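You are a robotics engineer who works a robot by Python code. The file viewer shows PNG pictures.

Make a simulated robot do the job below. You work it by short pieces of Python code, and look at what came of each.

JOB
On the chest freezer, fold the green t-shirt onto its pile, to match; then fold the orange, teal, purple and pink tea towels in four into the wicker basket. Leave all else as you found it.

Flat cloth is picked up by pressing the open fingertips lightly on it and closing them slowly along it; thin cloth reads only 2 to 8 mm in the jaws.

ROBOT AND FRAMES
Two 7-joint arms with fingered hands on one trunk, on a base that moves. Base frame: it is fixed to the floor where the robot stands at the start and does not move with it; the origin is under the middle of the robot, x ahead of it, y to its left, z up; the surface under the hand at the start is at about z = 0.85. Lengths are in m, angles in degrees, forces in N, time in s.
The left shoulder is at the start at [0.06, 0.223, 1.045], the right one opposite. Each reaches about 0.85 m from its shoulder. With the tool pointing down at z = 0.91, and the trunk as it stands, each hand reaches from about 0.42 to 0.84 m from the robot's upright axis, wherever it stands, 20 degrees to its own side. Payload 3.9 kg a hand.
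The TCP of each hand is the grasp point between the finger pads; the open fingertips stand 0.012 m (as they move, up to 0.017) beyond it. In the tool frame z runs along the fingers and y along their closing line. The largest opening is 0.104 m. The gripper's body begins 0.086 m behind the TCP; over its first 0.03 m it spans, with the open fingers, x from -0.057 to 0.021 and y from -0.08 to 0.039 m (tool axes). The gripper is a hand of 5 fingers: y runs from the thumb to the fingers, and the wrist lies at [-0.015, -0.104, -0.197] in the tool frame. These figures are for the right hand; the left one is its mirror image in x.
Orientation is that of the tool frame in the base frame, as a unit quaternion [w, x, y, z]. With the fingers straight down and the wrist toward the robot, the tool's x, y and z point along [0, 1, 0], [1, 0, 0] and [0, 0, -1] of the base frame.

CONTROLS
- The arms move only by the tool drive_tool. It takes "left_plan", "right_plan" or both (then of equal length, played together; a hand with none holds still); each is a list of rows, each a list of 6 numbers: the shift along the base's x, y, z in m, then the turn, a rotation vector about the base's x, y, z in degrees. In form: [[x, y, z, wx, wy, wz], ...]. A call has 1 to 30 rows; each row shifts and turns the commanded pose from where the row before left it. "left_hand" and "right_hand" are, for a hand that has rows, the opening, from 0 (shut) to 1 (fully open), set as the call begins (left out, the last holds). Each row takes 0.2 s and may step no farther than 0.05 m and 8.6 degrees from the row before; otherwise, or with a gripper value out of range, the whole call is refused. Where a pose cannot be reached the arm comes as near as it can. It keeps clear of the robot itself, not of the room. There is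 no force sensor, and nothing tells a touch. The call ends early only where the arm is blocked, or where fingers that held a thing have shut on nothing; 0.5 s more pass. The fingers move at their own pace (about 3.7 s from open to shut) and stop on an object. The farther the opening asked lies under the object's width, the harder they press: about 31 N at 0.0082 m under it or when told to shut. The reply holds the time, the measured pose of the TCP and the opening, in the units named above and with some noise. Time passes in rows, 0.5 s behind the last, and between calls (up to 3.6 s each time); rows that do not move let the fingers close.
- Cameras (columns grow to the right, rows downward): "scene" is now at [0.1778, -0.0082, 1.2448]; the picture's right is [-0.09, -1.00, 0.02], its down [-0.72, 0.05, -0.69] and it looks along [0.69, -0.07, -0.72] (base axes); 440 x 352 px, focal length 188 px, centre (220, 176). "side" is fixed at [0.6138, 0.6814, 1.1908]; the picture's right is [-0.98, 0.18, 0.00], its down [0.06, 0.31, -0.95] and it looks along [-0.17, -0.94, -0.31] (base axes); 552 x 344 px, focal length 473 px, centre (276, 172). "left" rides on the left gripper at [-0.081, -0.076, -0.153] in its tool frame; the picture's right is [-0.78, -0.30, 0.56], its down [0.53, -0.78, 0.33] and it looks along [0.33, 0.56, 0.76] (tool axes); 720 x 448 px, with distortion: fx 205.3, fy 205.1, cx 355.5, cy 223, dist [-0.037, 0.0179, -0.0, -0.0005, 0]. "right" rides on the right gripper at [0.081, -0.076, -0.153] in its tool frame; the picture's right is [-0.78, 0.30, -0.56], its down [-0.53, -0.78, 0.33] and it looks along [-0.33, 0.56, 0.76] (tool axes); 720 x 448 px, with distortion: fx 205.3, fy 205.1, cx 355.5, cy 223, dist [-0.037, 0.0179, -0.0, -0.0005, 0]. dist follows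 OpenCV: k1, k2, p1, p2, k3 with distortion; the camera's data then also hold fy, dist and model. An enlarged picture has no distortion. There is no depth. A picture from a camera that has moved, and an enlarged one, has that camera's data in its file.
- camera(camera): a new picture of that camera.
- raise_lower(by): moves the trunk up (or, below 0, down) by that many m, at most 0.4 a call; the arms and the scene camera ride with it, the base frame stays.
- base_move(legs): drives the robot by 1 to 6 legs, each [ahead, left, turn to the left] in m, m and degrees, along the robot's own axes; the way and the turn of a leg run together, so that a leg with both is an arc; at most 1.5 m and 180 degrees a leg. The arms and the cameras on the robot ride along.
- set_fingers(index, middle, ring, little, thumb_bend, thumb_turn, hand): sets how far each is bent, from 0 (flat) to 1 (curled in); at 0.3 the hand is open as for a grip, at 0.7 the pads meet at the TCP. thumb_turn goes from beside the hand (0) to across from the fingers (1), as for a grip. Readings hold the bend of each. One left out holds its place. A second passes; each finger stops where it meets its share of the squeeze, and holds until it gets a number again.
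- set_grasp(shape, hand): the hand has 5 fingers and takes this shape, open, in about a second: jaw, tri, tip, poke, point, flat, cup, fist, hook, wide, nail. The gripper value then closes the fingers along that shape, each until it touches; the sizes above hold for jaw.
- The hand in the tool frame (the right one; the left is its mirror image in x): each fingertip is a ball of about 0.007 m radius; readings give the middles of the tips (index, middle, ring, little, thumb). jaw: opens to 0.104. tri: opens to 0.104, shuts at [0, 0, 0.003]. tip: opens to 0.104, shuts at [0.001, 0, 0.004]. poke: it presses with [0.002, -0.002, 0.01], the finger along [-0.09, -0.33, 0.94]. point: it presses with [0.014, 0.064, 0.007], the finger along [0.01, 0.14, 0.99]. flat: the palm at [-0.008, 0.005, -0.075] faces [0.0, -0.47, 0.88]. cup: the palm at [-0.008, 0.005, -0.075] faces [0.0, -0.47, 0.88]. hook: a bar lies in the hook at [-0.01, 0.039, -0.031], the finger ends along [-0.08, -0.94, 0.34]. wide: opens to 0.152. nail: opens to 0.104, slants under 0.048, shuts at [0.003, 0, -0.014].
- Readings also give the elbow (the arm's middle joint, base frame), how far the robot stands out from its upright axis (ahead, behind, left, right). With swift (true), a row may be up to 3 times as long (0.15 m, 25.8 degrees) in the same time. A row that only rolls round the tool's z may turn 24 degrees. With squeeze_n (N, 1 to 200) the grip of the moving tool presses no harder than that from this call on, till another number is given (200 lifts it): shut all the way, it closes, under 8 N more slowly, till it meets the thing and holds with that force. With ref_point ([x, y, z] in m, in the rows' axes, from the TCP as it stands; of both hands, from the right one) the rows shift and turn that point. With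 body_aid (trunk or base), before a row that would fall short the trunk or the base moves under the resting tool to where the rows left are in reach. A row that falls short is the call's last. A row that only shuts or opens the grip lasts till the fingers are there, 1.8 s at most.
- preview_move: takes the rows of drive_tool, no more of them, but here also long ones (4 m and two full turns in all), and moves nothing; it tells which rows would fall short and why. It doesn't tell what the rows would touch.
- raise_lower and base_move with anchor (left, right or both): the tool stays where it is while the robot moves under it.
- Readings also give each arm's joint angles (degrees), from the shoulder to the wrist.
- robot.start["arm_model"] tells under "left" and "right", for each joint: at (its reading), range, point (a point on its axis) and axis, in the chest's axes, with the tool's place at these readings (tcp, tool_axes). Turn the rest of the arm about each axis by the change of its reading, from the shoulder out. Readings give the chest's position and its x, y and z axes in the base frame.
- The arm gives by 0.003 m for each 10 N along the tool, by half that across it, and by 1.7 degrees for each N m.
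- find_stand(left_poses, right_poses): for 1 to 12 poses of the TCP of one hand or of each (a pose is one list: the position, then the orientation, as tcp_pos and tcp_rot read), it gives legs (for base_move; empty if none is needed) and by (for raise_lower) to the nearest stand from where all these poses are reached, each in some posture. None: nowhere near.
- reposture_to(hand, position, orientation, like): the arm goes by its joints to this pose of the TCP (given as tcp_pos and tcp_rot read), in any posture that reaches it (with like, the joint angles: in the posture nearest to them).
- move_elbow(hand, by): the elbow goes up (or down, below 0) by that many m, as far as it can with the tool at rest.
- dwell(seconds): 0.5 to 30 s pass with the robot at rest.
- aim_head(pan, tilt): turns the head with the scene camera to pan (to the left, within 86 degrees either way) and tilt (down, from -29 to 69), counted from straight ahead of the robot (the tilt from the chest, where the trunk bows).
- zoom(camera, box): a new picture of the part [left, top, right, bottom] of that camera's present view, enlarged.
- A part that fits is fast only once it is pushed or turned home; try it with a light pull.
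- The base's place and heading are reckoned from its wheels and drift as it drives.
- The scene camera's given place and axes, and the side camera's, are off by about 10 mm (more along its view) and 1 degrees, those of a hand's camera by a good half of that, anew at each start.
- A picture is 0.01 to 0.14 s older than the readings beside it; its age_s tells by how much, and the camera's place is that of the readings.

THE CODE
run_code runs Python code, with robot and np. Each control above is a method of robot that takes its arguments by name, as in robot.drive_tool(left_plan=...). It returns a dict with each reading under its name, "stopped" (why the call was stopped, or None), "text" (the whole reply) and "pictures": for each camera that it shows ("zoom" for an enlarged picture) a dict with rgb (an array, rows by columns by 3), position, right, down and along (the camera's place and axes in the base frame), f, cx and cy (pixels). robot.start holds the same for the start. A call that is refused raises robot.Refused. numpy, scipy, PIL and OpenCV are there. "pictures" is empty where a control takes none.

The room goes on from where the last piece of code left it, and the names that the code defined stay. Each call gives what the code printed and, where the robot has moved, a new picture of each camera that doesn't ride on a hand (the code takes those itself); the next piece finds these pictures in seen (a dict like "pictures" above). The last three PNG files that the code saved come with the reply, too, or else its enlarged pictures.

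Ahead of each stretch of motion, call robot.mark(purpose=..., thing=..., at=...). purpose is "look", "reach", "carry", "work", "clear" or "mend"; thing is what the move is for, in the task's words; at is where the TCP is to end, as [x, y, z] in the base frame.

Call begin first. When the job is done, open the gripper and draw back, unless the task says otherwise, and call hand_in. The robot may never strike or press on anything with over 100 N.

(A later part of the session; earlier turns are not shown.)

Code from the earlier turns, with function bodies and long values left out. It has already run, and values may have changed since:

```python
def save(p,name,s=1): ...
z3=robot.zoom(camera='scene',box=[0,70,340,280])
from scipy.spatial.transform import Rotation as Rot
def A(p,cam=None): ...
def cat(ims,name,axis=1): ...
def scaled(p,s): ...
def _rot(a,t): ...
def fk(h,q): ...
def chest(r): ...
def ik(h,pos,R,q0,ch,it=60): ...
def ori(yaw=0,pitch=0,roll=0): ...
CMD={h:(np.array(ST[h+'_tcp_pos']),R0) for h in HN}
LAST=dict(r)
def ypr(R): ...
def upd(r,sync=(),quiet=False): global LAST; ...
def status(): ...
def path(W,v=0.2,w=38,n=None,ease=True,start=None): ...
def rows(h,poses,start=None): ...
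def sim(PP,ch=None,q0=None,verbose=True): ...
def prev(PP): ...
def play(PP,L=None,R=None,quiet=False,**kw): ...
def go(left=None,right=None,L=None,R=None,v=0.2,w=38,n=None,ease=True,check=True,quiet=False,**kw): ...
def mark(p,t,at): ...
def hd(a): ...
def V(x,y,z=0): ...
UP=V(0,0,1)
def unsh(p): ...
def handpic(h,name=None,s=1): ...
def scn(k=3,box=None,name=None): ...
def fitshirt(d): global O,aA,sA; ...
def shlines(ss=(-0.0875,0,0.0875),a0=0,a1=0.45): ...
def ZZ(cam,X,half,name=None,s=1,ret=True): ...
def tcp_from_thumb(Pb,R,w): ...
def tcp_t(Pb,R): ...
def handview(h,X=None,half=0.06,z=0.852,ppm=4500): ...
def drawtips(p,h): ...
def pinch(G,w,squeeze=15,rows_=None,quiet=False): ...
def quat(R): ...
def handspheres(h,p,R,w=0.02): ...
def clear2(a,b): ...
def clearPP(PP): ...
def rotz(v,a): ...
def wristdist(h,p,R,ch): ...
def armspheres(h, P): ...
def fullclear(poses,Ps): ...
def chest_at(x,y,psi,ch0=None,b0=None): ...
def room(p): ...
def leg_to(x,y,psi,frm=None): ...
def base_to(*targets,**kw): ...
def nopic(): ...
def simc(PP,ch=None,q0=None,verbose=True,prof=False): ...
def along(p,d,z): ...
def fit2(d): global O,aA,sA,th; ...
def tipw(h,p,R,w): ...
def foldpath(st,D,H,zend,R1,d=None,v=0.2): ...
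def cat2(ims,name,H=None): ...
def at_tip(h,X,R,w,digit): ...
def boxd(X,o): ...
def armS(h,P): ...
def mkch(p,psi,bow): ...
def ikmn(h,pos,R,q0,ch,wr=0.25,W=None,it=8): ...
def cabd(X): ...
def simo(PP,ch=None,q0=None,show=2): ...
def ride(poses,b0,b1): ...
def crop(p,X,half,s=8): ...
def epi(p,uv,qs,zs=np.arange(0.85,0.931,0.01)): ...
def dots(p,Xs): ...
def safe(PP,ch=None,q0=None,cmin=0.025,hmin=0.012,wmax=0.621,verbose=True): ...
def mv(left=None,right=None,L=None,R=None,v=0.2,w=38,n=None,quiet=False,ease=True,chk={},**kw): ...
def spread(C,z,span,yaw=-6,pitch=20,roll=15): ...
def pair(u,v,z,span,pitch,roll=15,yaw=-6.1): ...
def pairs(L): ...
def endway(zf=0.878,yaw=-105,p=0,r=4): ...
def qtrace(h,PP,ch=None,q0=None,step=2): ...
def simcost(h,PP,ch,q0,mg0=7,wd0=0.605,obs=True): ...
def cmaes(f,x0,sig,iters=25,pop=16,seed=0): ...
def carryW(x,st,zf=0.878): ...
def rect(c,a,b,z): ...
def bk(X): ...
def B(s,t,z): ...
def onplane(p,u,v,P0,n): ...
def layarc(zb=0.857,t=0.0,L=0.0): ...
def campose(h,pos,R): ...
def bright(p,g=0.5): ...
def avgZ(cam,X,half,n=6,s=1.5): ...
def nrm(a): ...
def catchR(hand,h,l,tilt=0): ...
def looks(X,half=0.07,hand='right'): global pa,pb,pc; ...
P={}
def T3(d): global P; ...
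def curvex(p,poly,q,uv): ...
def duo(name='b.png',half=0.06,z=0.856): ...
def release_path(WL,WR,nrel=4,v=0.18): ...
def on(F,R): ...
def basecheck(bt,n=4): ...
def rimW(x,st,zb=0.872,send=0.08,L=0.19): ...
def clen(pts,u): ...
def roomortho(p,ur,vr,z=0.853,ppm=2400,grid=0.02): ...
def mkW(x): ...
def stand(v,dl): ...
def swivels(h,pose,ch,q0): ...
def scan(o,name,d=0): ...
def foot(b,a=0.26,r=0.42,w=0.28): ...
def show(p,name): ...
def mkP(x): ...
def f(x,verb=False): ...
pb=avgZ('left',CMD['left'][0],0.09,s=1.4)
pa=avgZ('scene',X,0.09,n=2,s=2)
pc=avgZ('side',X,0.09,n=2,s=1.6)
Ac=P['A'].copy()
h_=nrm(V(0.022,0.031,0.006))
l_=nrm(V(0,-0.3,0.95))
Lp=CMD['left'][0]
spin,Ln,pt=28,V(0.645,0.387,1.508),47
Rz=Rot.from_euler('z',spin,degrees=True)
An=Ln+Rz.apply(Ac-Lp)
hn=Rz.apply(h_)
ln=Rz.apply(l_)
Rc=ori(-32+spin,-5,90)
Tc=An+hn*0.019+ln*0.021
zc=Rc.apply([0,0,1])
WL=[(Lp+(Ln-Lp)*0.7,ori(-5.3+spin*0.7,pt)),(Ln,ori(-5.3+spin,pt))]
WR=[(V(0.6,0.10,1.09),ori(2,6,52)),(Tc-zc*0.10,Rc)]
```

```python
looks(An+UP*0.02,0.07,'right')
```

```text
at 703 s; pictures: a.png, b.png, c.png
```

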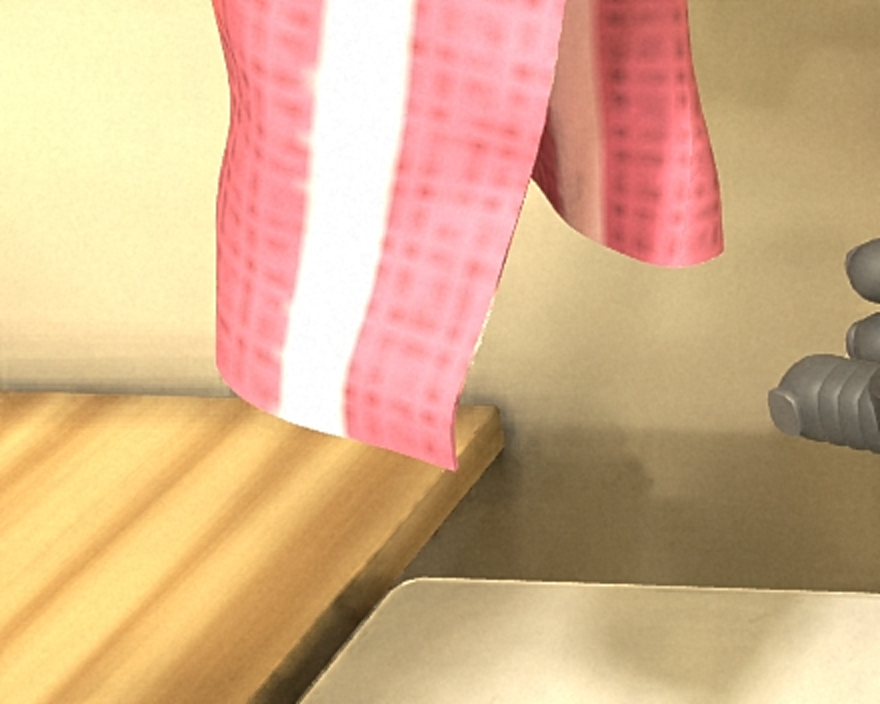

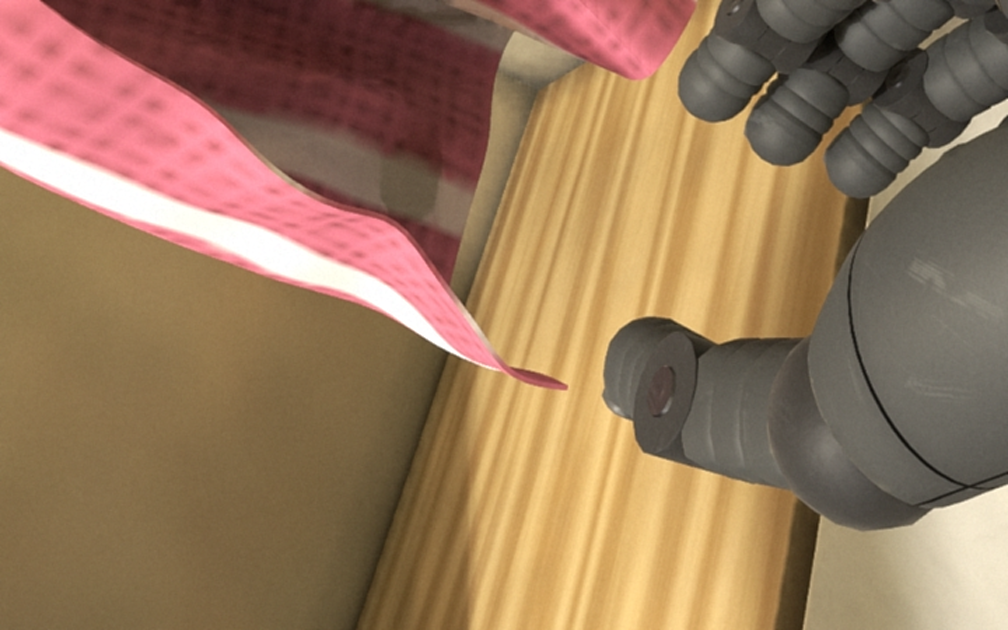

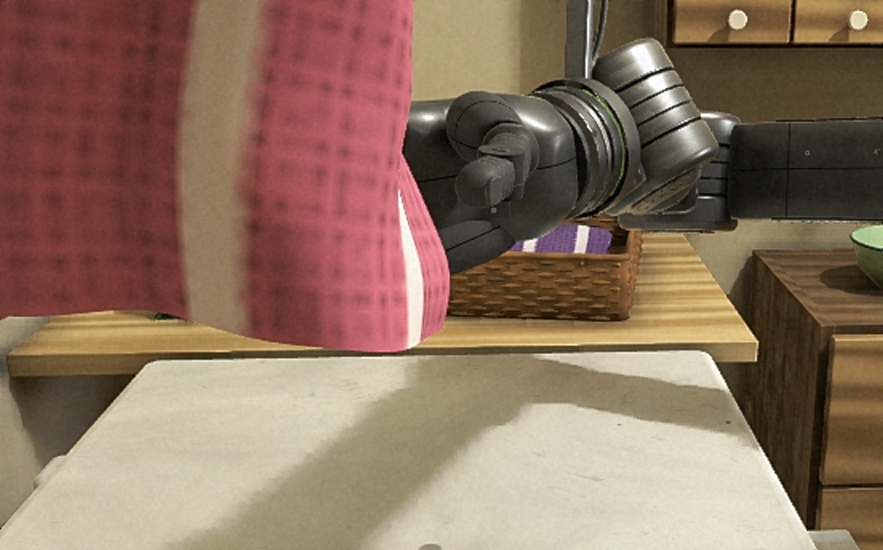

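```python
T3({'A3':[(pa,455,470),(pb,567,388),(pc,444,327)],'Aab':[(pa,455,470),(pb,567,388)],'Abc':[(pb,567,388),(pc,444,327)],'s1a':[(pa,346,436),(pc,421,345)],'s1b':[(pa,280,417),(pc,405,349)],'thumb':[(pa,797,400),(pb,636,375),(pc,483,182)],'Rfold':[(pa,690,266),(pb,640,78)]})
pr_=CMD['right'];print('thumb true',(np.array(LAST['right_tcp_pos'])+pr_[1].apply(LAST['right_fingertips'][4])).round(3))
LE=[(455,470),(455,420),(465,380),(495,290),(530,180),(550,100),(565,0)]
for uv in [(510,370),(470,315),(430,258),(385,217),(300,188),(210,110)]: print(uv,curvex(pa,LE,pb,uv))
```

```text
A3 [0.595 0.391 1.094] [[3.3, -20.5], [5.5, -19.8], [26.1, 14.3]]
Aab [0.59  0.391 1.093] [[-1.8, -4.8], [3.6, 2.8]]
Abc [0.596 0.39  1.096] [[1.5, -27.4], [22.0, 6.2]]
s1a [0.605 0.415 1.097] [[9.4, -25.0], [14.2, 17.2]]
s1b [0.609 0.429 1.101] [[10.7, -28.2], [17.1, 20.7]]
thumb [0.578 0.318 1.119] [[-1.0, -21.0], [9.8, -23.8], [18.3, 10.6]]
Rfold [0.651 0.357 1.11 ] [[-2.0, -8.4], [6.6, 5.4]]
thumb true [0.573 0.312 1.117]
(510, 370) (array([0.5876, 0.3849, 1.1117]), np.float64(0.8381356224068943))
(470, 315) (array([0.5935, 0.3794, 1.1261]), np.float64(0.8971818582772066))
(430, 258) (array([0.5994, 0.3738, 1.1401]), np.float64(0.9563623638087364))
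(385, 217) (array([0.6016, 0.3685, 1.1532]), np.float64(0.8676797953031229))
(300, 188) (array([0.5973, 0.3607, 1.1719]), np.float64(0.7621921631460483))
(210, 110) (array([0.6024, 0.3565, 1.1922]), np.float64(34.460503560430254))
at 703 s; pictures: none, as the robot has not moved
```

```python
Tc=V(0.598,0.402,1.116);Rc=ori(-9,-6,96)
mark('reach','pink tea towel',Tc)
mv(right=[(V(0.592,0.36,1.113),ori(-7,-6,94)),(Tc,Rc)],v=0.1,R=0.31)
looks(Tc,0.06,'right')
```

```text
OK rows 6 hands 0.259 | r clear 0.064 top wd 0.404 margin (13, 7) err 0.000 elb [ 0.42 -0.05  0.98] q [83, 13, -68, 108, 11, -46, 159]
INFO: ["right joints allow a turn about the tool's z of: [100.0, -350.0]"]
L [0.6456 0.3883 1.5076] err mm [ 0.6  1.3 -0.4] ypr [22.4 46.8  0.2] w 0.0 tipz [1.5001 1.4974 1.4929] q [159, 8, -96, 42, 61, -85, 46]
R [0.5984 0.4037 1.1158] err mm [ 0.4  1.7 -0.2] ypr [-8.8 -6.1 96. ] w 0.0319 tipz [1.1135 1.0963 1.112 ] q [76, 10, -61, 108, 13, -48, 148]
t 705.1 base [0.0745, 0.2478, -3.8] chest [0.0898, 0.2493, 1.0712] bow 8.6
elbows [0.304, 0.483, 1.351] [0.414, -0.035, 0.949] bend [0.7, 0.72, 0.72, 0.45, 0.68] [0.58, 0.57, 0.57, 0.58, 0.57]
at 705 s; pictures: scene, side, a.png, b.png, c.png
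```

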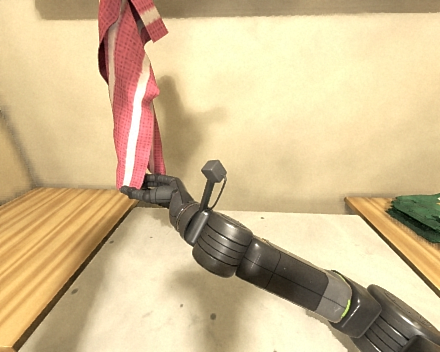

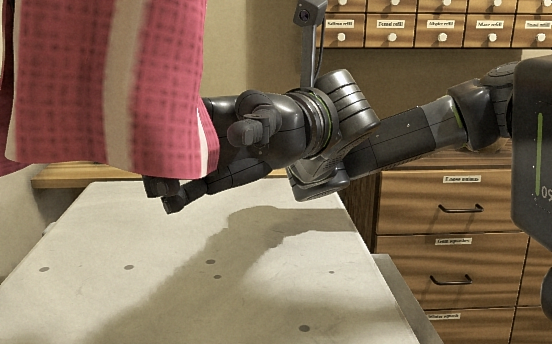

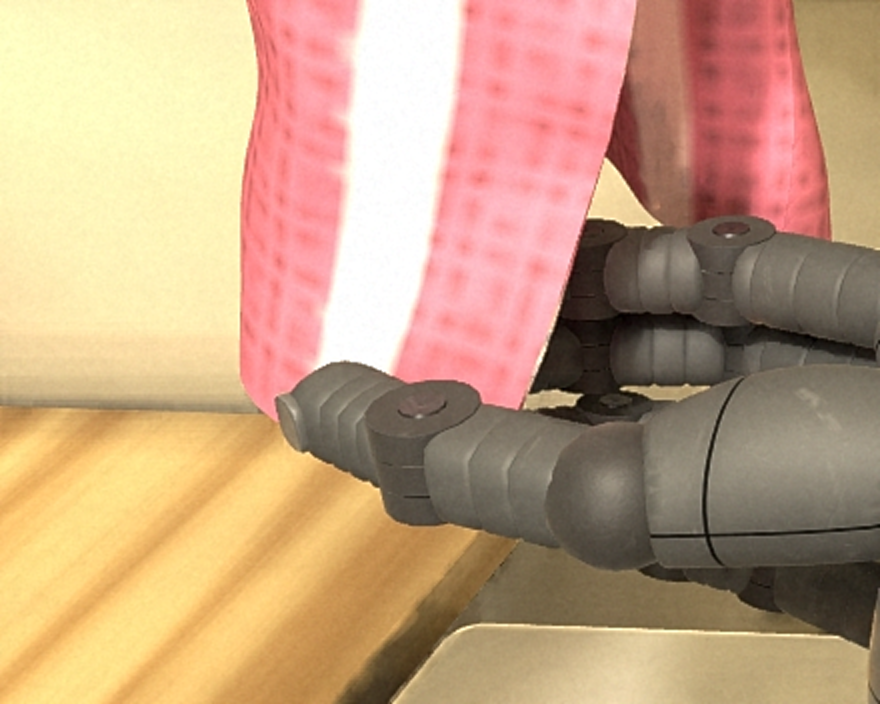

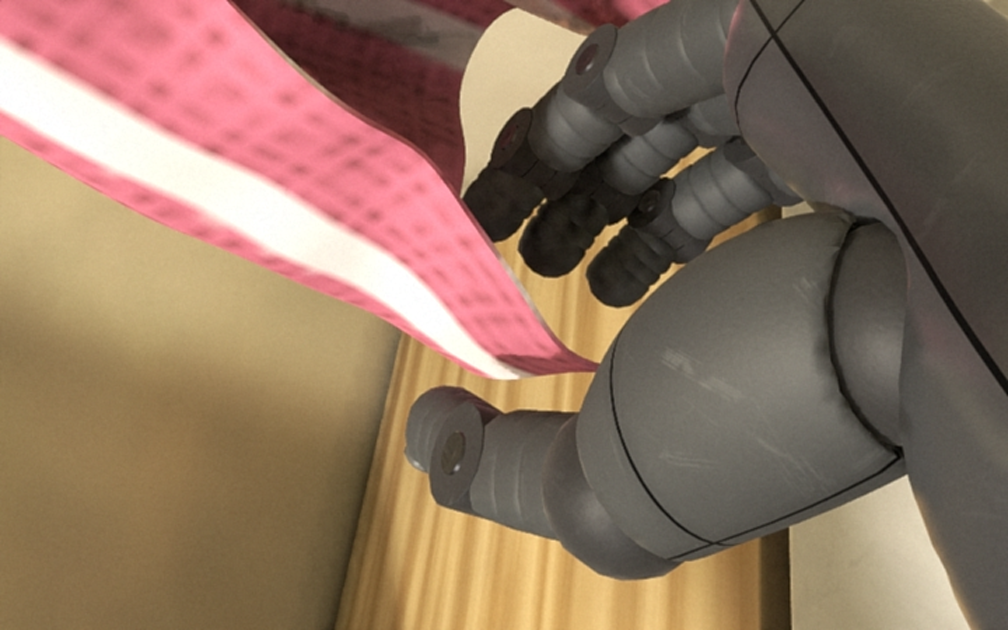

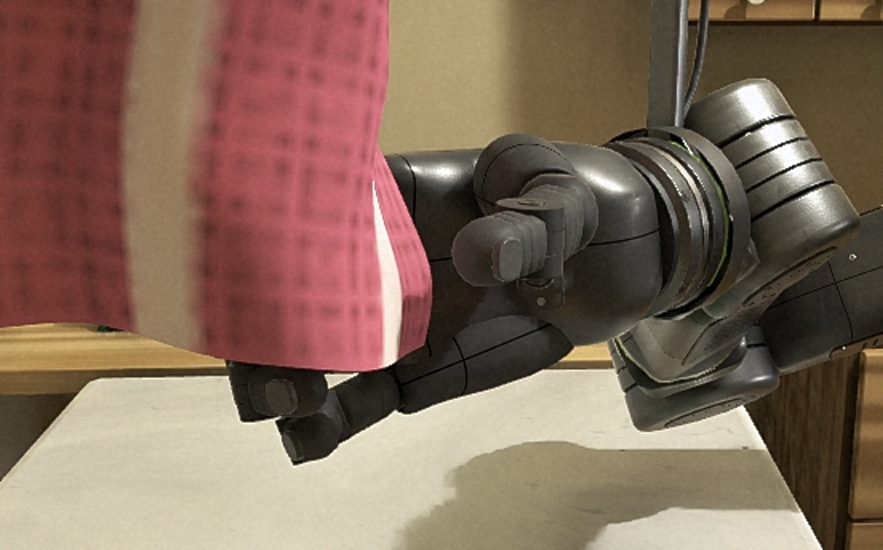

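```python
mark('work','pink tea towel',Tc)
pinch({'right':V(0,0,0)},0.032,squeeze=22,rows_=5)
looks(Tc,0.06,'right')
WL=[(V(0.648,0.43,1.49),ori(14,46)),(V(0.648,0.485,1.42),ori(2,44)),(V(0.645,0.51,1.33),ori(-8,40))]
WR=[(V(0.60,0.36,1.18),ori(-6,2,78)),(V(0.61,0.31,1.29),ori(-3,20,48)),(V(0.62,0.28,1.42),ori(0,38,20))]
PP=path({'left':WL,'right':WR},v=0.2);safe(PP);qtrace('right',PP)
```

```text
INFO: ["right joints allow a turn about the tool's z of: [100.0, -350.0]"]
L [0.6455 0.3882 1.5076] err mm [ 0.5  1.2 -0.4] ypr [22.4 46.8  0.2] w 0.0 tipz [1.5001 1.4974 1.4929] q [159, 8, -96, 42, 61, -85, 46]
R [0.5983 0.4037 1.1159] err mm [ 0.3  1.7 -0.1] ypr [-8.8 -6.1 96. ] w 0.0 tipz [1.1169 1.0999 1.1107] q [76, 10, -61, 108, 13, -48, 148]
t 707.8 base [0.0745, 0.2478, -3.8] chest [0.0898, 0.2493, 1.0712] bow 8.6
OK rows 13 hands 0.102 | l clear 0.066 rack wd 0.597 margin (10, 1) err 0.000 elb [0.29 0.72 1.21] q [147, 57, -88, 92, 77, -66, 36] | r clear 0.052 top wd 0.562 margin (24, 1) err 0.000 elb [ 0.33 -0.02  1.31] q [145, 8, -74, 62, 72, -71, 59]
1 [0.599 0.378 1.151] [-8. -2. 86.] [89, 17, -63, 108, 30, -48, 139] e 0.0 0.0 elb [ 0.42 -0.07  1.02] wd 0.404
3 [0.601 0.351 1.196] [-6.  5. 74.] [104, 22, -66, 103, 51, -49, 123] e 0.0 0.0 elb [ 0.41 -0.1   1.1 ] wd 0.422
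5 [0.605 0.329 1.241] [-6. 12. 61.] [116, 22, -68, 97, 63, -54, 106] e 0.0 0.0 elb [ 0.4  -0.1   1.17] wd 0.447
7 [0.61  0.31  1.289] [-3. 20. 48.] [125, 20, -69, 88, 72, -60, 89] e 0.0 0.0 elb [ 0.38 -0.09  1.21] wd 0.481
9 [0.614 0.295 1.343] [-3. 28. 36.] [135, 16, -71, 79, 73, -66, 77] e 0.0 0.0 elb [ 0.36 -0.06  1.26] wd 0.513
11 [0.619 0.283 1.404] [-1. 36. 24.] [143, 10, -73, 66, 72, -70, 63] e 0.0 0.0 elb [ 0.34 -0.03  1.3 ] wd 0.551
12 [0.62 0.28 1.42] [-0. 38. 20.] [145, 8, -74, 62, 72, -71, 59] e 0.0 0.0 elb [ 0.33 -0.02  1.31] wd 0.562
at 709 s; pictures: scene, side, a.png, b.png, c.png
```

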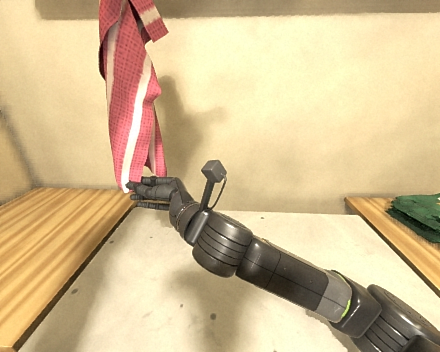

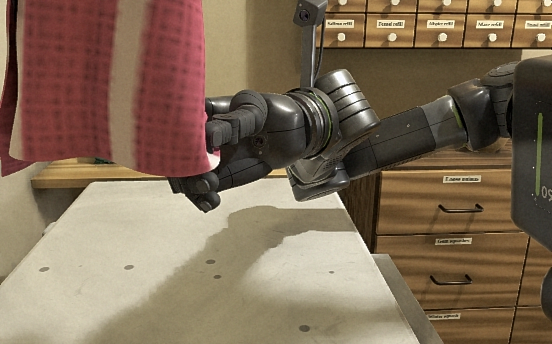

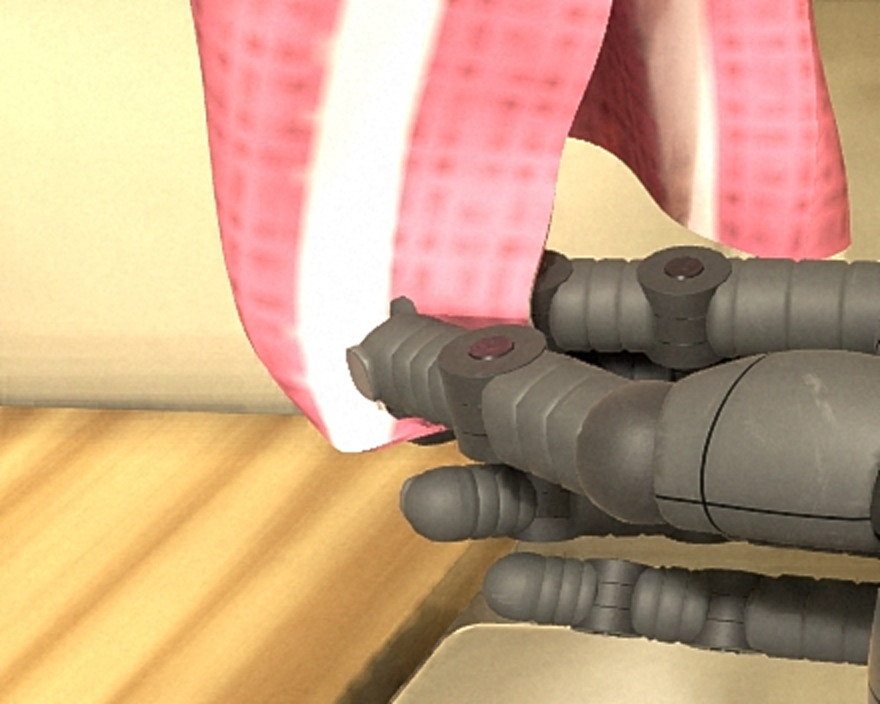

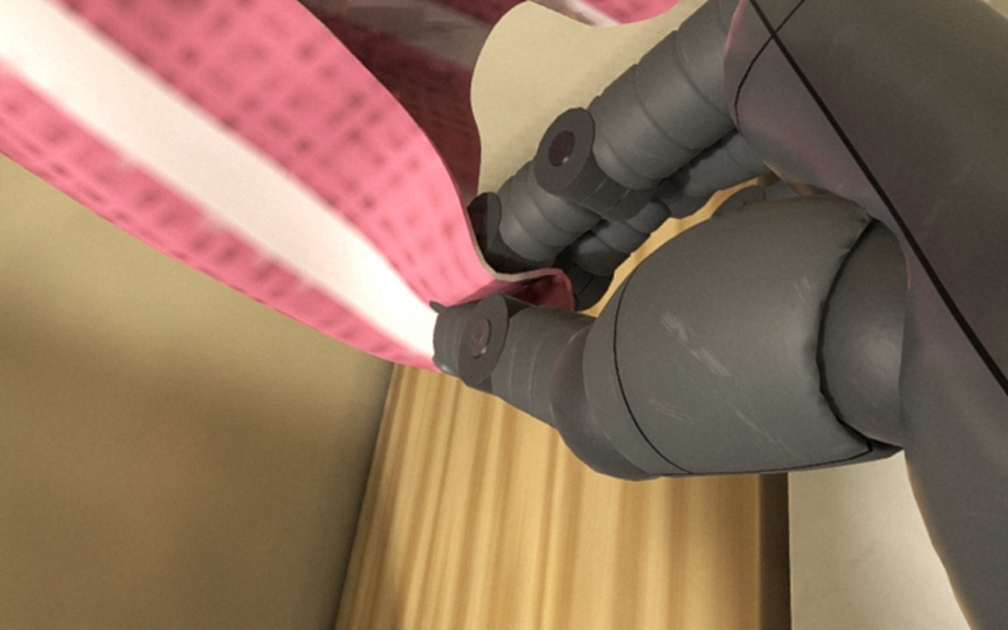

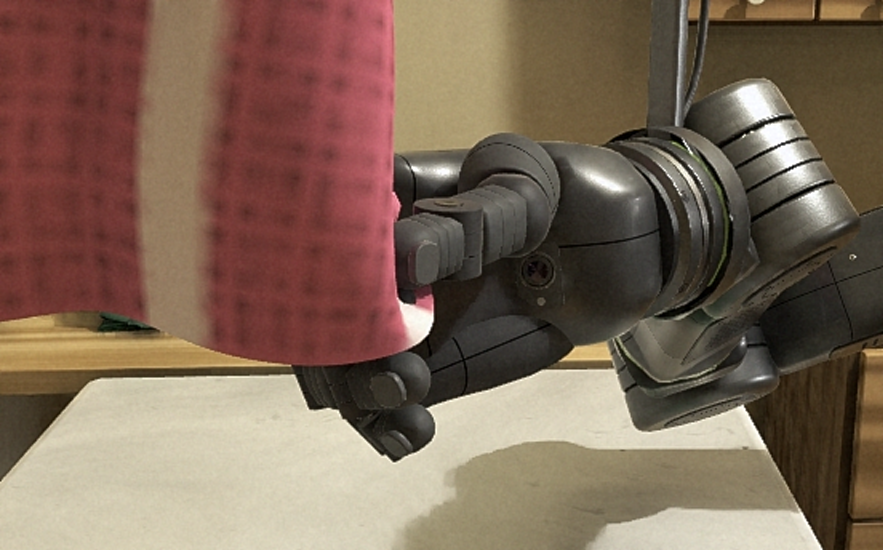

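```python
WL=[(V(0.65,0.43,1.49),ori(14,46)),(V(0.658,0.48,1.42),ori(2,44)),(V(0.665,0.50,1.32),ori(-6,40))]
WR=[(V(0.60,0.355,1.18),ori(-6,2,78)),(V(0.61,0.30,1.30),ori(-3,20,48)),(V(0.622,0.265,1.43),ori(0,38,18))]
mark('work','pink tea towel',WR[-1][0])
mv(left=WL,right=WR,v=0.2)
save(scn(3),'a.png') if False else None
pa=ZZ('scene',V(0.64,0.35,1.25),0.3,'a.png',s=2);handpic('right','b.png',1.3);handpic('left','c.png',1.3)
```

```text
OK rows 13 hands 0.105 | l clear 0.074 rack wd 0.597 margin (10, 1) err 0.000 elb [0.3  0.71 1.22] q [145, 54, -90, 91, 73, -65, 40] | r clear 0.052 top wd 0.569 margin (23, 1) err 0.000 elb [ 0.33 -0.02  1.31] q [146, 8, -74, 59, 73, -72, 56]
INFO: ["left joints allow a turn about the tool's z of: [100.0, -130.0]", "right joints allow a turn about the tool's z of: [40.0, -70.0]"]
L [0.6655 0.5004 1.3203] err mm [0.5 0.4 0.3] ypr [-6.1 39.8 -0.4] w 0.0 tipz [1.3121 1.3099 1.3063] q [142, 54, -84, 91, 71, -68, 39]
R [0.6225 0.2675 1.4298] err mm [ 0.5  2.5 -0.2] ypr [ 0.1 37.7 18.1] w 0.0 tipz [1.4234 1.4187 1.4191] q [146, 8, -72, 58, 71, -73, 55]
t 713.0 base [0.0745, 0.2478, -3.8] chest [0.0896, 0.2504, 1.071] bow 8.5
elbows [0.309, 0.712, 1.21] [0.329, -0.014, 1.31] bend [0.7, 0.72, 0.72, 0.45, 0.68] [0.68, 0.72, 0.72, 0.72, 0.7]
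at 714 s; pictures: scene, side, a.png, b.png, c.png
```

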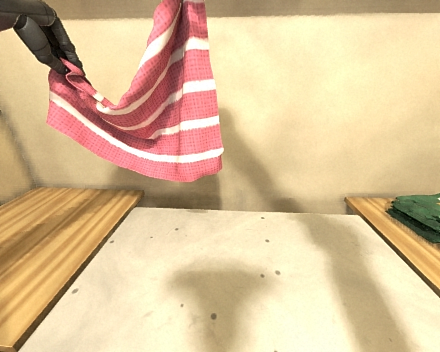

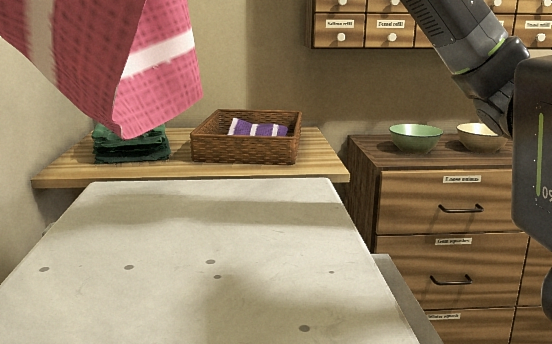

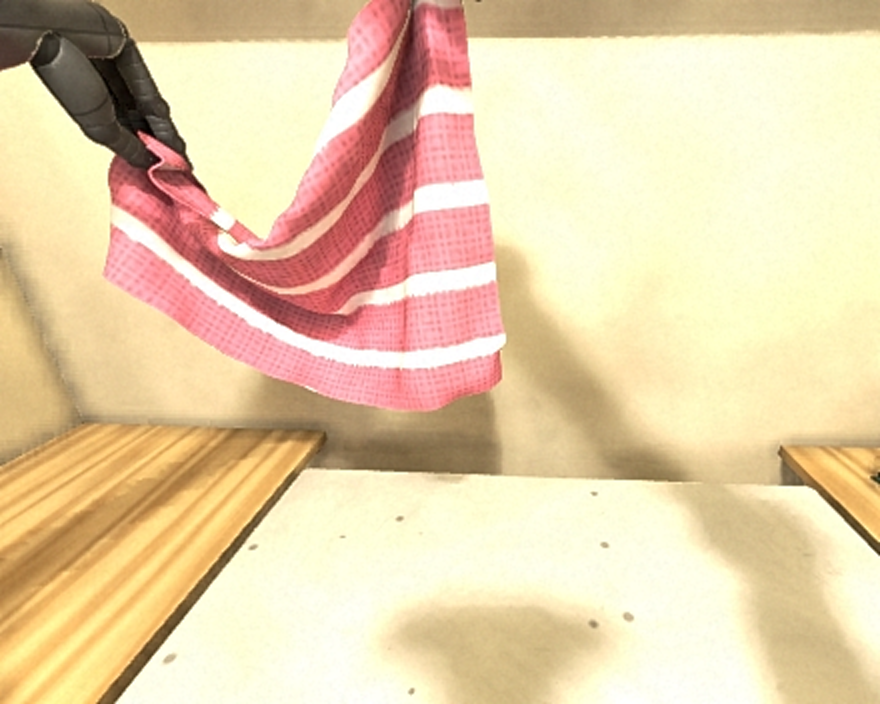

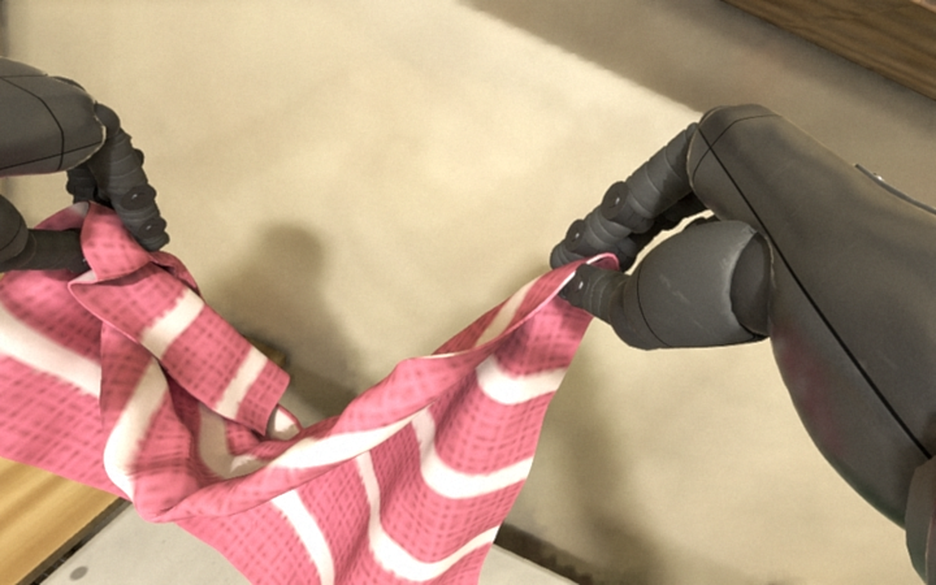

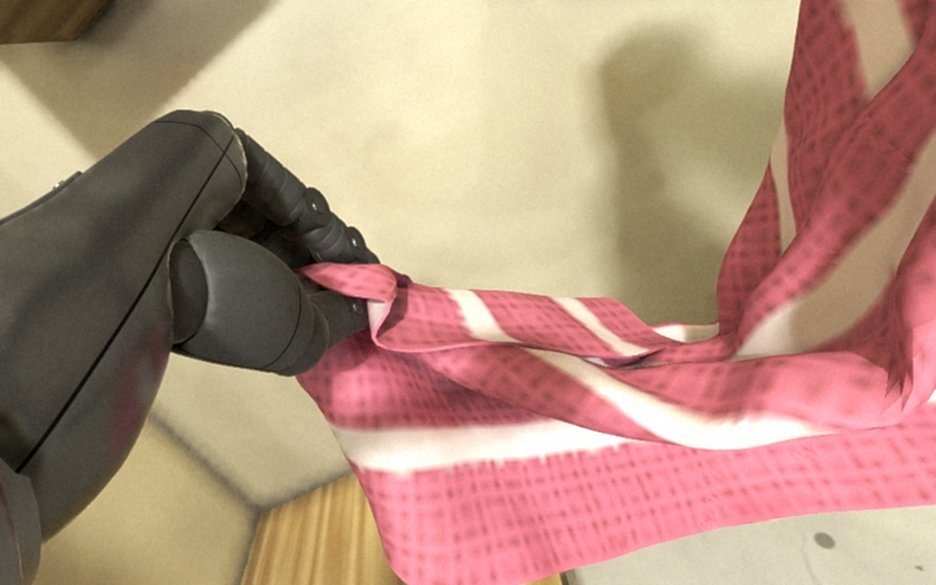

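```python
WL=[(V(0.662,0.505,1.315),ori(-6,38,-3)),(V(0.65,0.46,1.23),ori(-3,22,-40)),(V(0.635,0.35,1.14),ori(0,8,-76))]
WR=[(V(0.624,0.25,1.44),ori(0,39,17)),(V(0.63,0.17,1.475),ori(0,42,13)),(V(0.63,0.15,1.48),ori(0,42,12))]
PP=path({'left':WL,'right':WR},v=0.16)
for h in PP: PP[h]=[CMD[h]]*3+PP[h]
assert safe(PP)
mark('reach','pink tea towel',WL[-1][0])
play(PP,L=0.34)
```

```text
OK rows 15 hands 0.150 | l clear 0.034 rack wd 0.477 margin (28, 1) err 0.000 elb [0.31 0.75 1.09] q [106, 65, -83, 108, 109, -19, 64] | r clear 0.249 top wd 0.581 margin (21, 1) err 0.000 elb [ 0.31 -0.06  1.31] q [148, 15, -71, 53, 72, -73, 39]
INFO: ["left joints allow a turn about the tool's z of: [160.0, -160.0]", "right joints allow a turn about the tool's z of: [50.0, -50.0]"]
L [0.6347 0.3502 1.1401] err mm [-0.3  0.2  0.1] ypr [  0.    7.8 -75.9] w 0.0348 tipz [1.1409 1.1246 1.1298] q [107, 66, -84, 108, 109, -19, 65]
R [0.6304 0.1517 1.4803] err mm [0.4 1.7 0.3] ypr [-0.2 42.  12.1] w 0.0 tipz [1.4735 1.4701 1.4694] q [148, 15, -71, 53, 72, -73, 40]
t 719.3 base [0.0745, 0.2478, -3.8] chest [0.0897, 0.25, 1.0709] bow 8.6
at 719 s; pictures: scene, side
```

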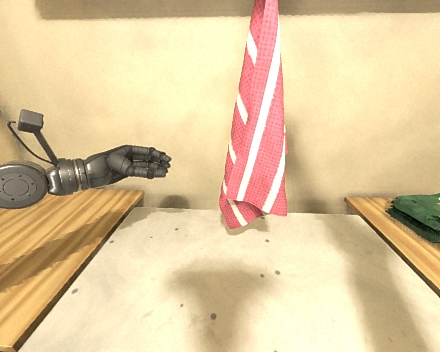

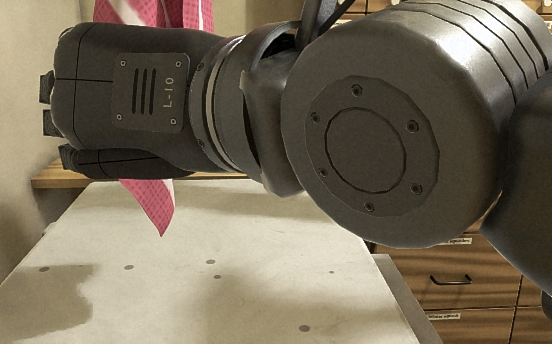

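```python
looks(V(0.64,0.16,1.08),0.14,'left')
```

```text
at 722 s; pictures: a.png, b.png, c.png
```

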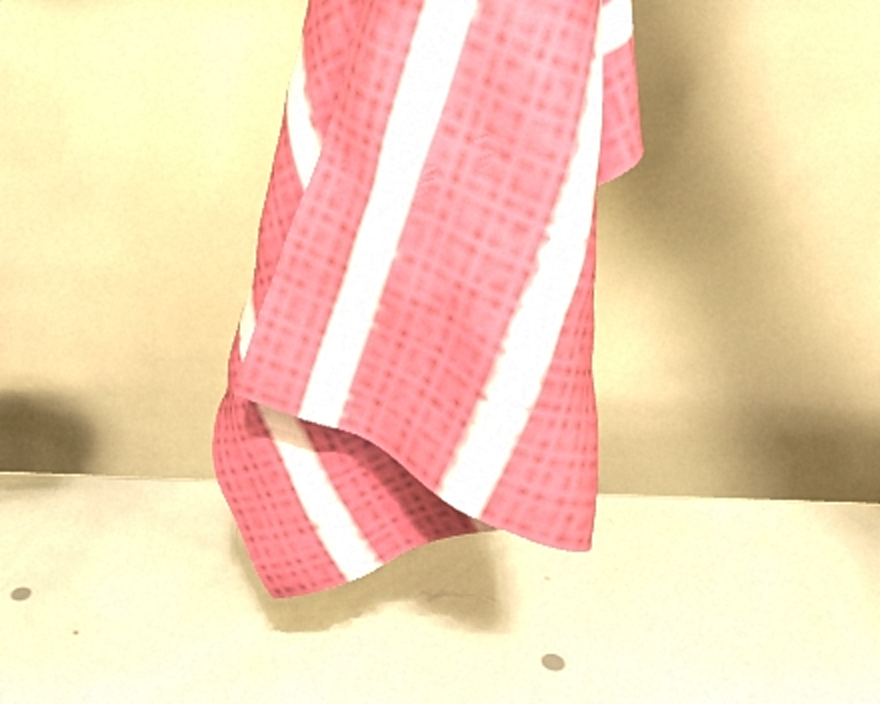

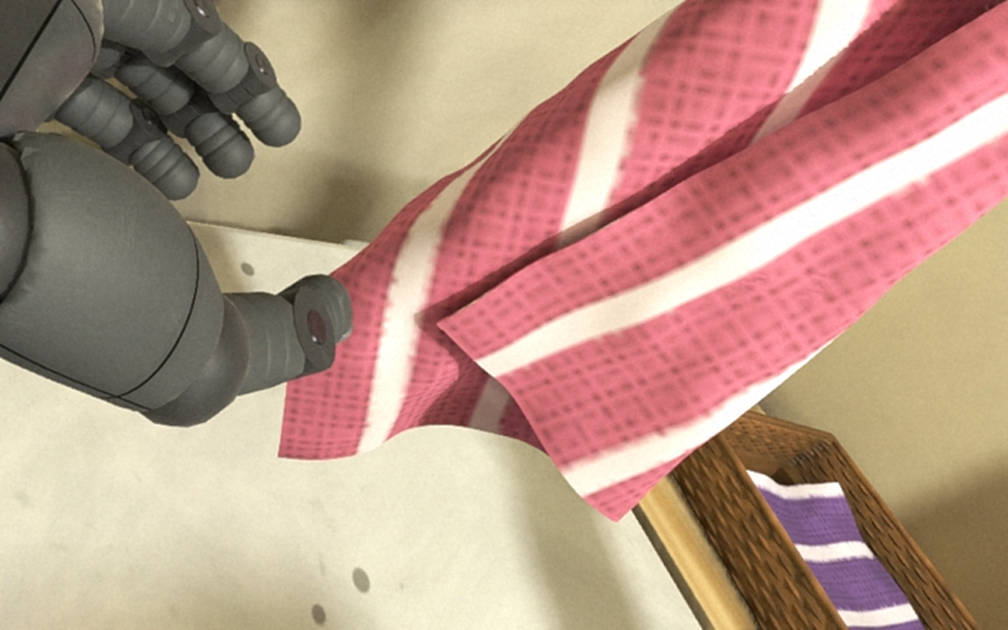

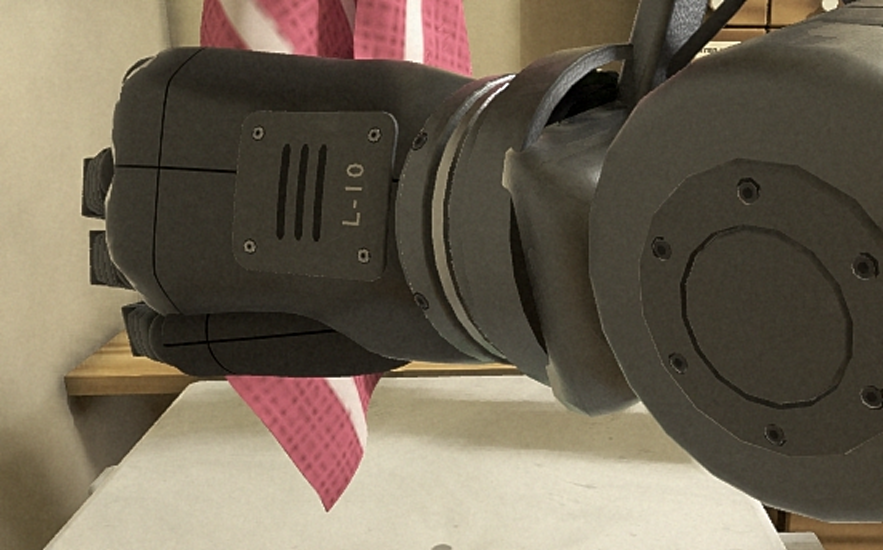

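```python
T3({'A':[(pa,241,398),(pb,438,324)],'s1a':[(pa,300,417),(pb,476,361)],'s1b':[(pa,341,429),(pb,495,378)],'s2a':[(pa,438,492),(pb,560,470)],'s2b':[(pa,480,519),(pb,584,498)],'fold':[(pa,591,550),(pb,618,520)],'D':[(pa,275,597),(pb,280,457),(pc,328,512)],'Ds':[(pa,346,581),(pb,358,454)]})
LE=[(241,398),(258,330),(285,245),(305,195),(325,140),(345,80),(365,10)]
for uv in [(480,296),(530,265),(600,228),(700,172)]: print(uv,curvex(pa,LE,pb,uv))
# back panel: stripe 4 and silhouette
ST4=[(380,562),(335,490),(305,430),(270,405)]
for uv in [(388,440),(400,390),(410,340)]: print('stripe back',uv,curvex(pa,[(346,581),(310,510),(280,450),(257,405),(240,355),(243,310)],pb,(uv[0]-26,uv[1])))
for uv in [(565,215),(580,160)]: print('stripe back2',uv,curvex(pa,[(305,190),(295,150),(287,110),(292,70)],pb,uv))
```

```text
A [0.624 0.237 1.083] [[9.2, -28.4], [-14.2, 27.8]]
s1a [0.613 0.215 1.079] [[7.7, -22.7], [-10.8, 21.3]]
s1b [0.608 0.2   1.075] [[6.7, -19.6], [-9.0, 17.8]]
s2a [0.575 0.17  1.066] [[3.8, -10.1], [-4.2, 8.8]]
s2b [0.564 0.157 1.062] [[3.5, -9.1], [-3.6, 7.8]]
fold [0.555 0.121 1.053] [[1.1, -2.8], [-1.0, 2.2]]
D [0.644 0.22  0.964] [[14.6, -17.2], [-22.4, -7.3], [24.4, -0.9]]
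Ds [0.619 0.195 0.991] [[6.3, -13.6], [-6.4, 12.8]]
(480, 296) (array([0.6293, 0.2293, 1.1119]), np.float64(0.5565599912754806))
(530, 265) (array([0.6284, 0.2237, 1.1327]), np.float64(0.383862935223134))
(600, 228) (array([0.6258, 0.215 , 1.1585]), np.float64(0.31556902887150845))
(700, 172) (array([0.6228, 0.2043, 1.1941]), np.float64(0.6529328757540537))
stripe back (388, 440) (array([0.6204, 0.2121, 1.0178]), np.float64(0.24643918554675015))
stripe back (400, 390) (array([0.6288, 0.2259, 1.0462]), np.float64(0.5418994616813089))
stripe back (410, 340) (array([0.6373, 0.2371, 1.0701]), np.float64(0.37537963723019263))
stripe back2 (565, 215) (array([0.6366, 0.2158, 1.1517]), np.float64(1.007370317552206))
stripe back2 (580, 160) (array([0.6464, 0.2203, 1.17  ]), np.float64(0.43897125966201583))
at 722 s; pictures: none, as the robot has not moved
```

```python
looks(V(0.62,0.22,1.10),0.09,'left')
```

```text
at 726 s; pictures: a.png, b.png, c.png
```

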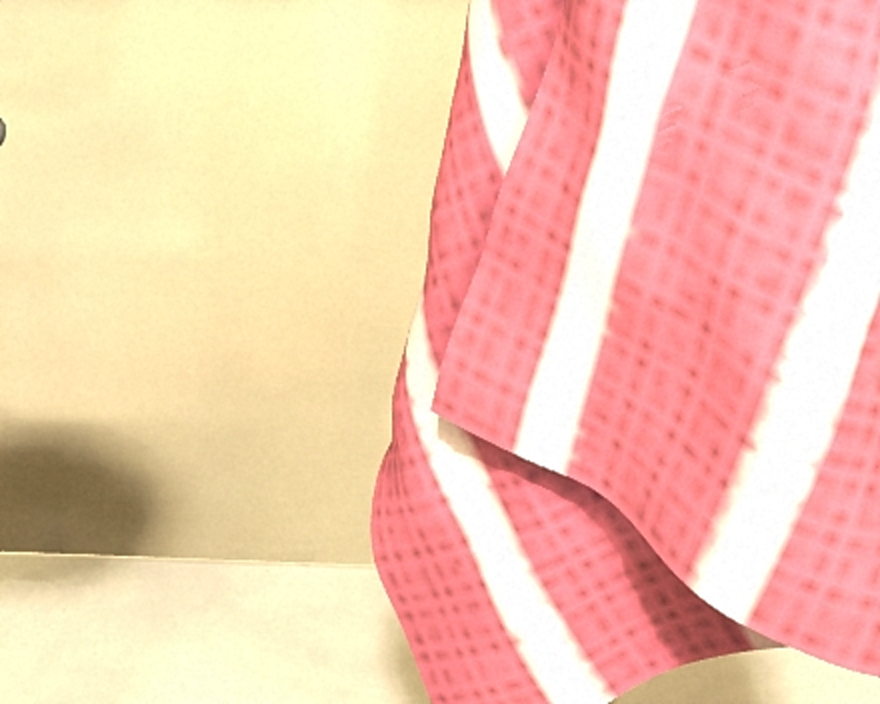

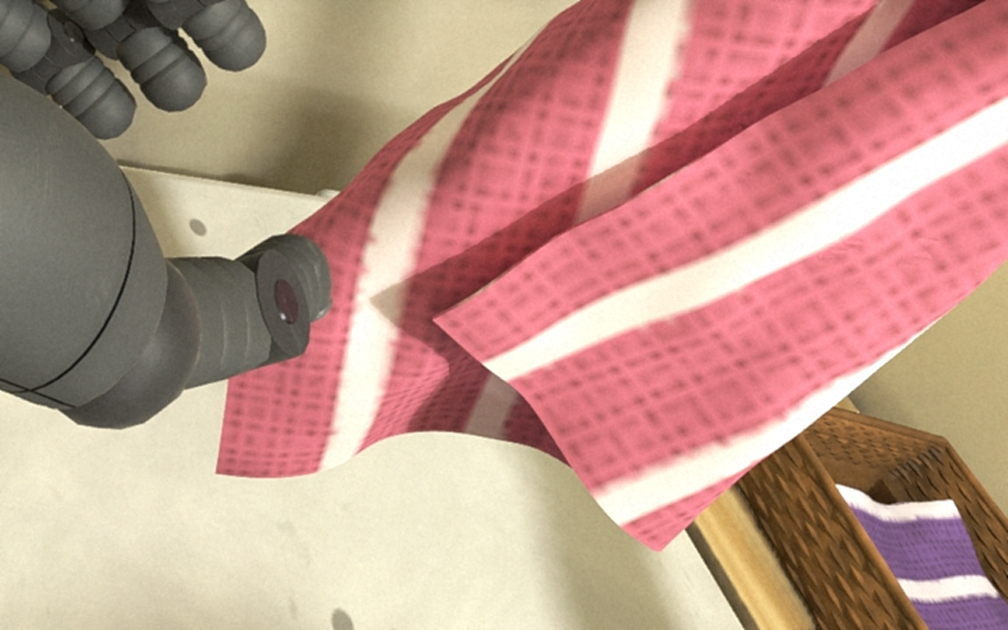

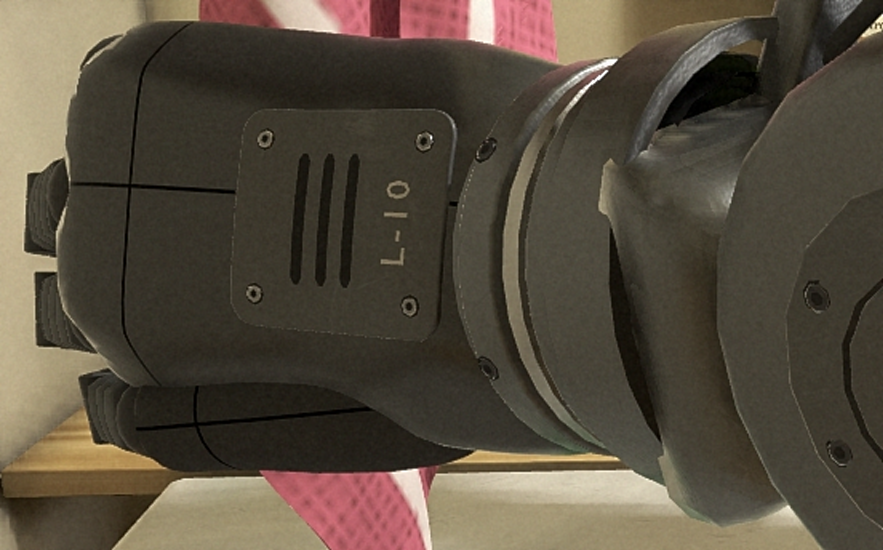

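```python
T3({'A':[(pa,431,409),(pb,432,320)],'s1a':[(pa,512,450),(pb,482,364)],'s1b':[(pa,567,473),(pb,508,381)],'s2a':[(pa,691,587),(pb,592,495)],'s2b':[(pa,749,626),(pb,623,526)]})
LE=[(431,409),(460,315),(490,225),(505,175),(528,110),(560,20)]
for uv in [(490,283),(550,240),(620,205),(740,132)]: print(uv,curvex(pa,LE,pb,uv))
SB=[(612,697),(560,625),(520,550),(490,485),(460,430),(440,370),(425,310)]
for uv in [(365,440),(385,380),(400,310),(412,260),(428,205)]: print('stripe5 edge',uv,curvex(pa,SB,pb,uv))
SB2=[(535,125),(520,80),(500,40),(492,0)]
for uv in [(632,190),(650,140),(670,70)]: print('stripe4 edge',uv,curvex(pa,SB2,pb,uv))
import time
for i in range(4):
    z=ZZ('left',V(0.62,0.22,1.10),0.09);im=z['rgb'].astype(int)
    globals()['z%d'%i]=z
cat2([z0['rgb'],z3['rgb']],'a.png')
```

```text
A [0.63  0.223 1.079] [[0.9, -2.4], [-1.1, 2.0]]
s1a [0.617 0.202 1.074] [[0.9, -2.3], [-1.0, 1.8]]
s1b [0.611 0.188 1.071] [[1.2, -3.3], [-1.4, 2.6]]
s2a [0.576 0.161 1.06 ] [[1.4, -3.5], [-1.3, 2.6]]
s2b [0.565 0.149 1.057] [[1.8, -4.7], [-1.6, 3.5]]
(490, 283) (array([0.6294, 0.2176, 1.1007]), np.float64(0.872696505622055))
(550, 240) (array([0.6298, 0.2117, 1.1221]), np.float64(1.2973289439750475))
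(620, 205) (array([0.6267, 0.2064, 1.1439]), np.float64(0.7526736814886217))
(740, 132) (array([0.6252, 0.1954, 1.1804]), np.float64(1.0304021267078092))
stripe5 edge (365, 440) (array([0.6255, 0.1832, 1.0038]), np.float64(0.6683471232603578))
stripe5 edge (385, 380) (array([0.6321, 0.2004, 1.0368]), np.float64(0.33695821882335714))
stripe5 edge (400, 310) (array([0.6415, 0.2153, 1.066 ]), np.float64(0.49213466928144134))
stripe5 edge (412, 260) (array([0.649 , 0.221 , 1.0829]), np.float64(0.2796616593036564))
stripe5 edge (428, 205) (array([0.6582, 0.2226, 1.0992]), np.float64(18.582808216403663))
stripe4 edge (632, 190) (array([0.6298, 0.2001, 1.1473]), np.float64(45.10301802248301))
stripe4 edge (650, 140) (array([0.6378, 0.199 , 1.1604]), np.float64(0.6841862792727658))
stripe4 edge (670, 70) (array([0.6466, 0.2068, 1.1799]), np.float64(0.649872907600099))
at 726 s; pictures: a.png
```

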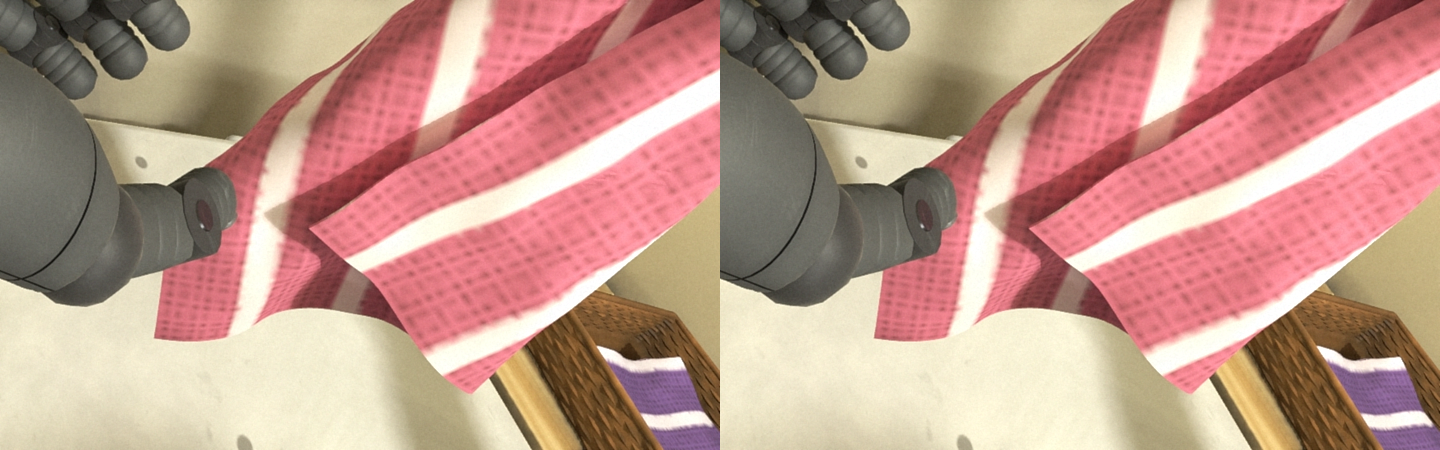

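```python
h_=nrm(V(-0.019,-0.035,-0.008));l_=nrm(V(-0.02,-0.25,0.97));n_=hd(-28)
Gc=P['A']+h_*0.02+l_*0.021;Tc=Gc-n_*0.011;Rc=ori(-28,3,-79);zc=Rc.apply([0,0,1]);print(Tc,zc)
PP=path({'left':[(Tc-zc*0.09,ori(-22,5,-78)),(Tc-zc*0.055,Rc),(Tc,Rc)]},v=0.12);safe(PP);qtrace('left',PP)
mark('reach','pink tea towel',Tc)
mv(left=[(Tc-zc*0.09,ori(-22,5,-78)),(Tc-zc*0.055,Rc)],v=0.12,L=0.3)
looks(Gc,0.07,'left')
```

```text
[0.6103 0.2058 1.0955] [-0.452  -0.8714 -0.1905]
OK rows 8 hands 0.311 | l clear 0.045 rack wd 0.495 margin (23, 5) err 0.000 elb [0.42 0.65 1.04] q [91, 40, -70, 91, 137, -35, 30]
1 [0.649 0.318 1.125] [-11.   6. -77.] [95, 56, -72, 97, 130, -28, 38] e 0.0 0.0 elb [0.36 0.72 1.06] wd 0.448
3 [0.649 0.277 1.111] [-23.   5. -78.] [90, 45, -66, 85, 140, -42, 25] e 0.0 0.0 elb [0.4  0.67 1.04] wd 0.493
5 [0.626 0.236 1.102] [-28.   3. -79.] [90, 41, -67, 87, 140, -41, 27] e 0.0 0.0 elb [0.41 0.66 1.03] wd 0.486
7 [0.61  0.206 1.095] [-28.   3. -79.] [91, 40, -70, 91, 137, -35, 30] e 0.0 0.0 elb [0.42 0.65 1.04] wd 0.472
OK rows 6 hands 0.336 | l clear 0.045 rack wd 0.496 margin (23, 5) err 0.000 elb [0.41 0.66 1.03] q [90, 42, -66, 84, 141, -44, 25]
INFO: ["left joints allow a turn about the tool's z of: [100.0, -110.0]"]
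L [0.6351 0.2539 1.1062] err mm [-0.1  0.2  0.2] ypr [-27.8   3.  -79.1] w 0.0322 tipz [1.1057 1.0889 1.0971] q [90, 42, -65, 85, 140, -44, 26]
R [0.6298 0.1512 1.4803] err mm [-0.2  1.2  0.3] ypr [-0.2 42.  12.1] w 0.0 tipz [1.4735 1.4701 1.4694] q [148, 15, -71, 53, 72, -73, 40]
t 727.6 base [0.0745, 0.2478, -3.8] chest [0.09, 0.2496, 1.0712] bow 8.6
elbows [0.407, 0.659, 1.035] [0.31, -0.057, 1.316] bend [0.58, 0.58, 0.58, 0.58, 0.57] [0.68, 0.72, 0.72, 0.72, 0.7]
at 728 s; pictures: scene, side, a.png, b.png, c.png
```

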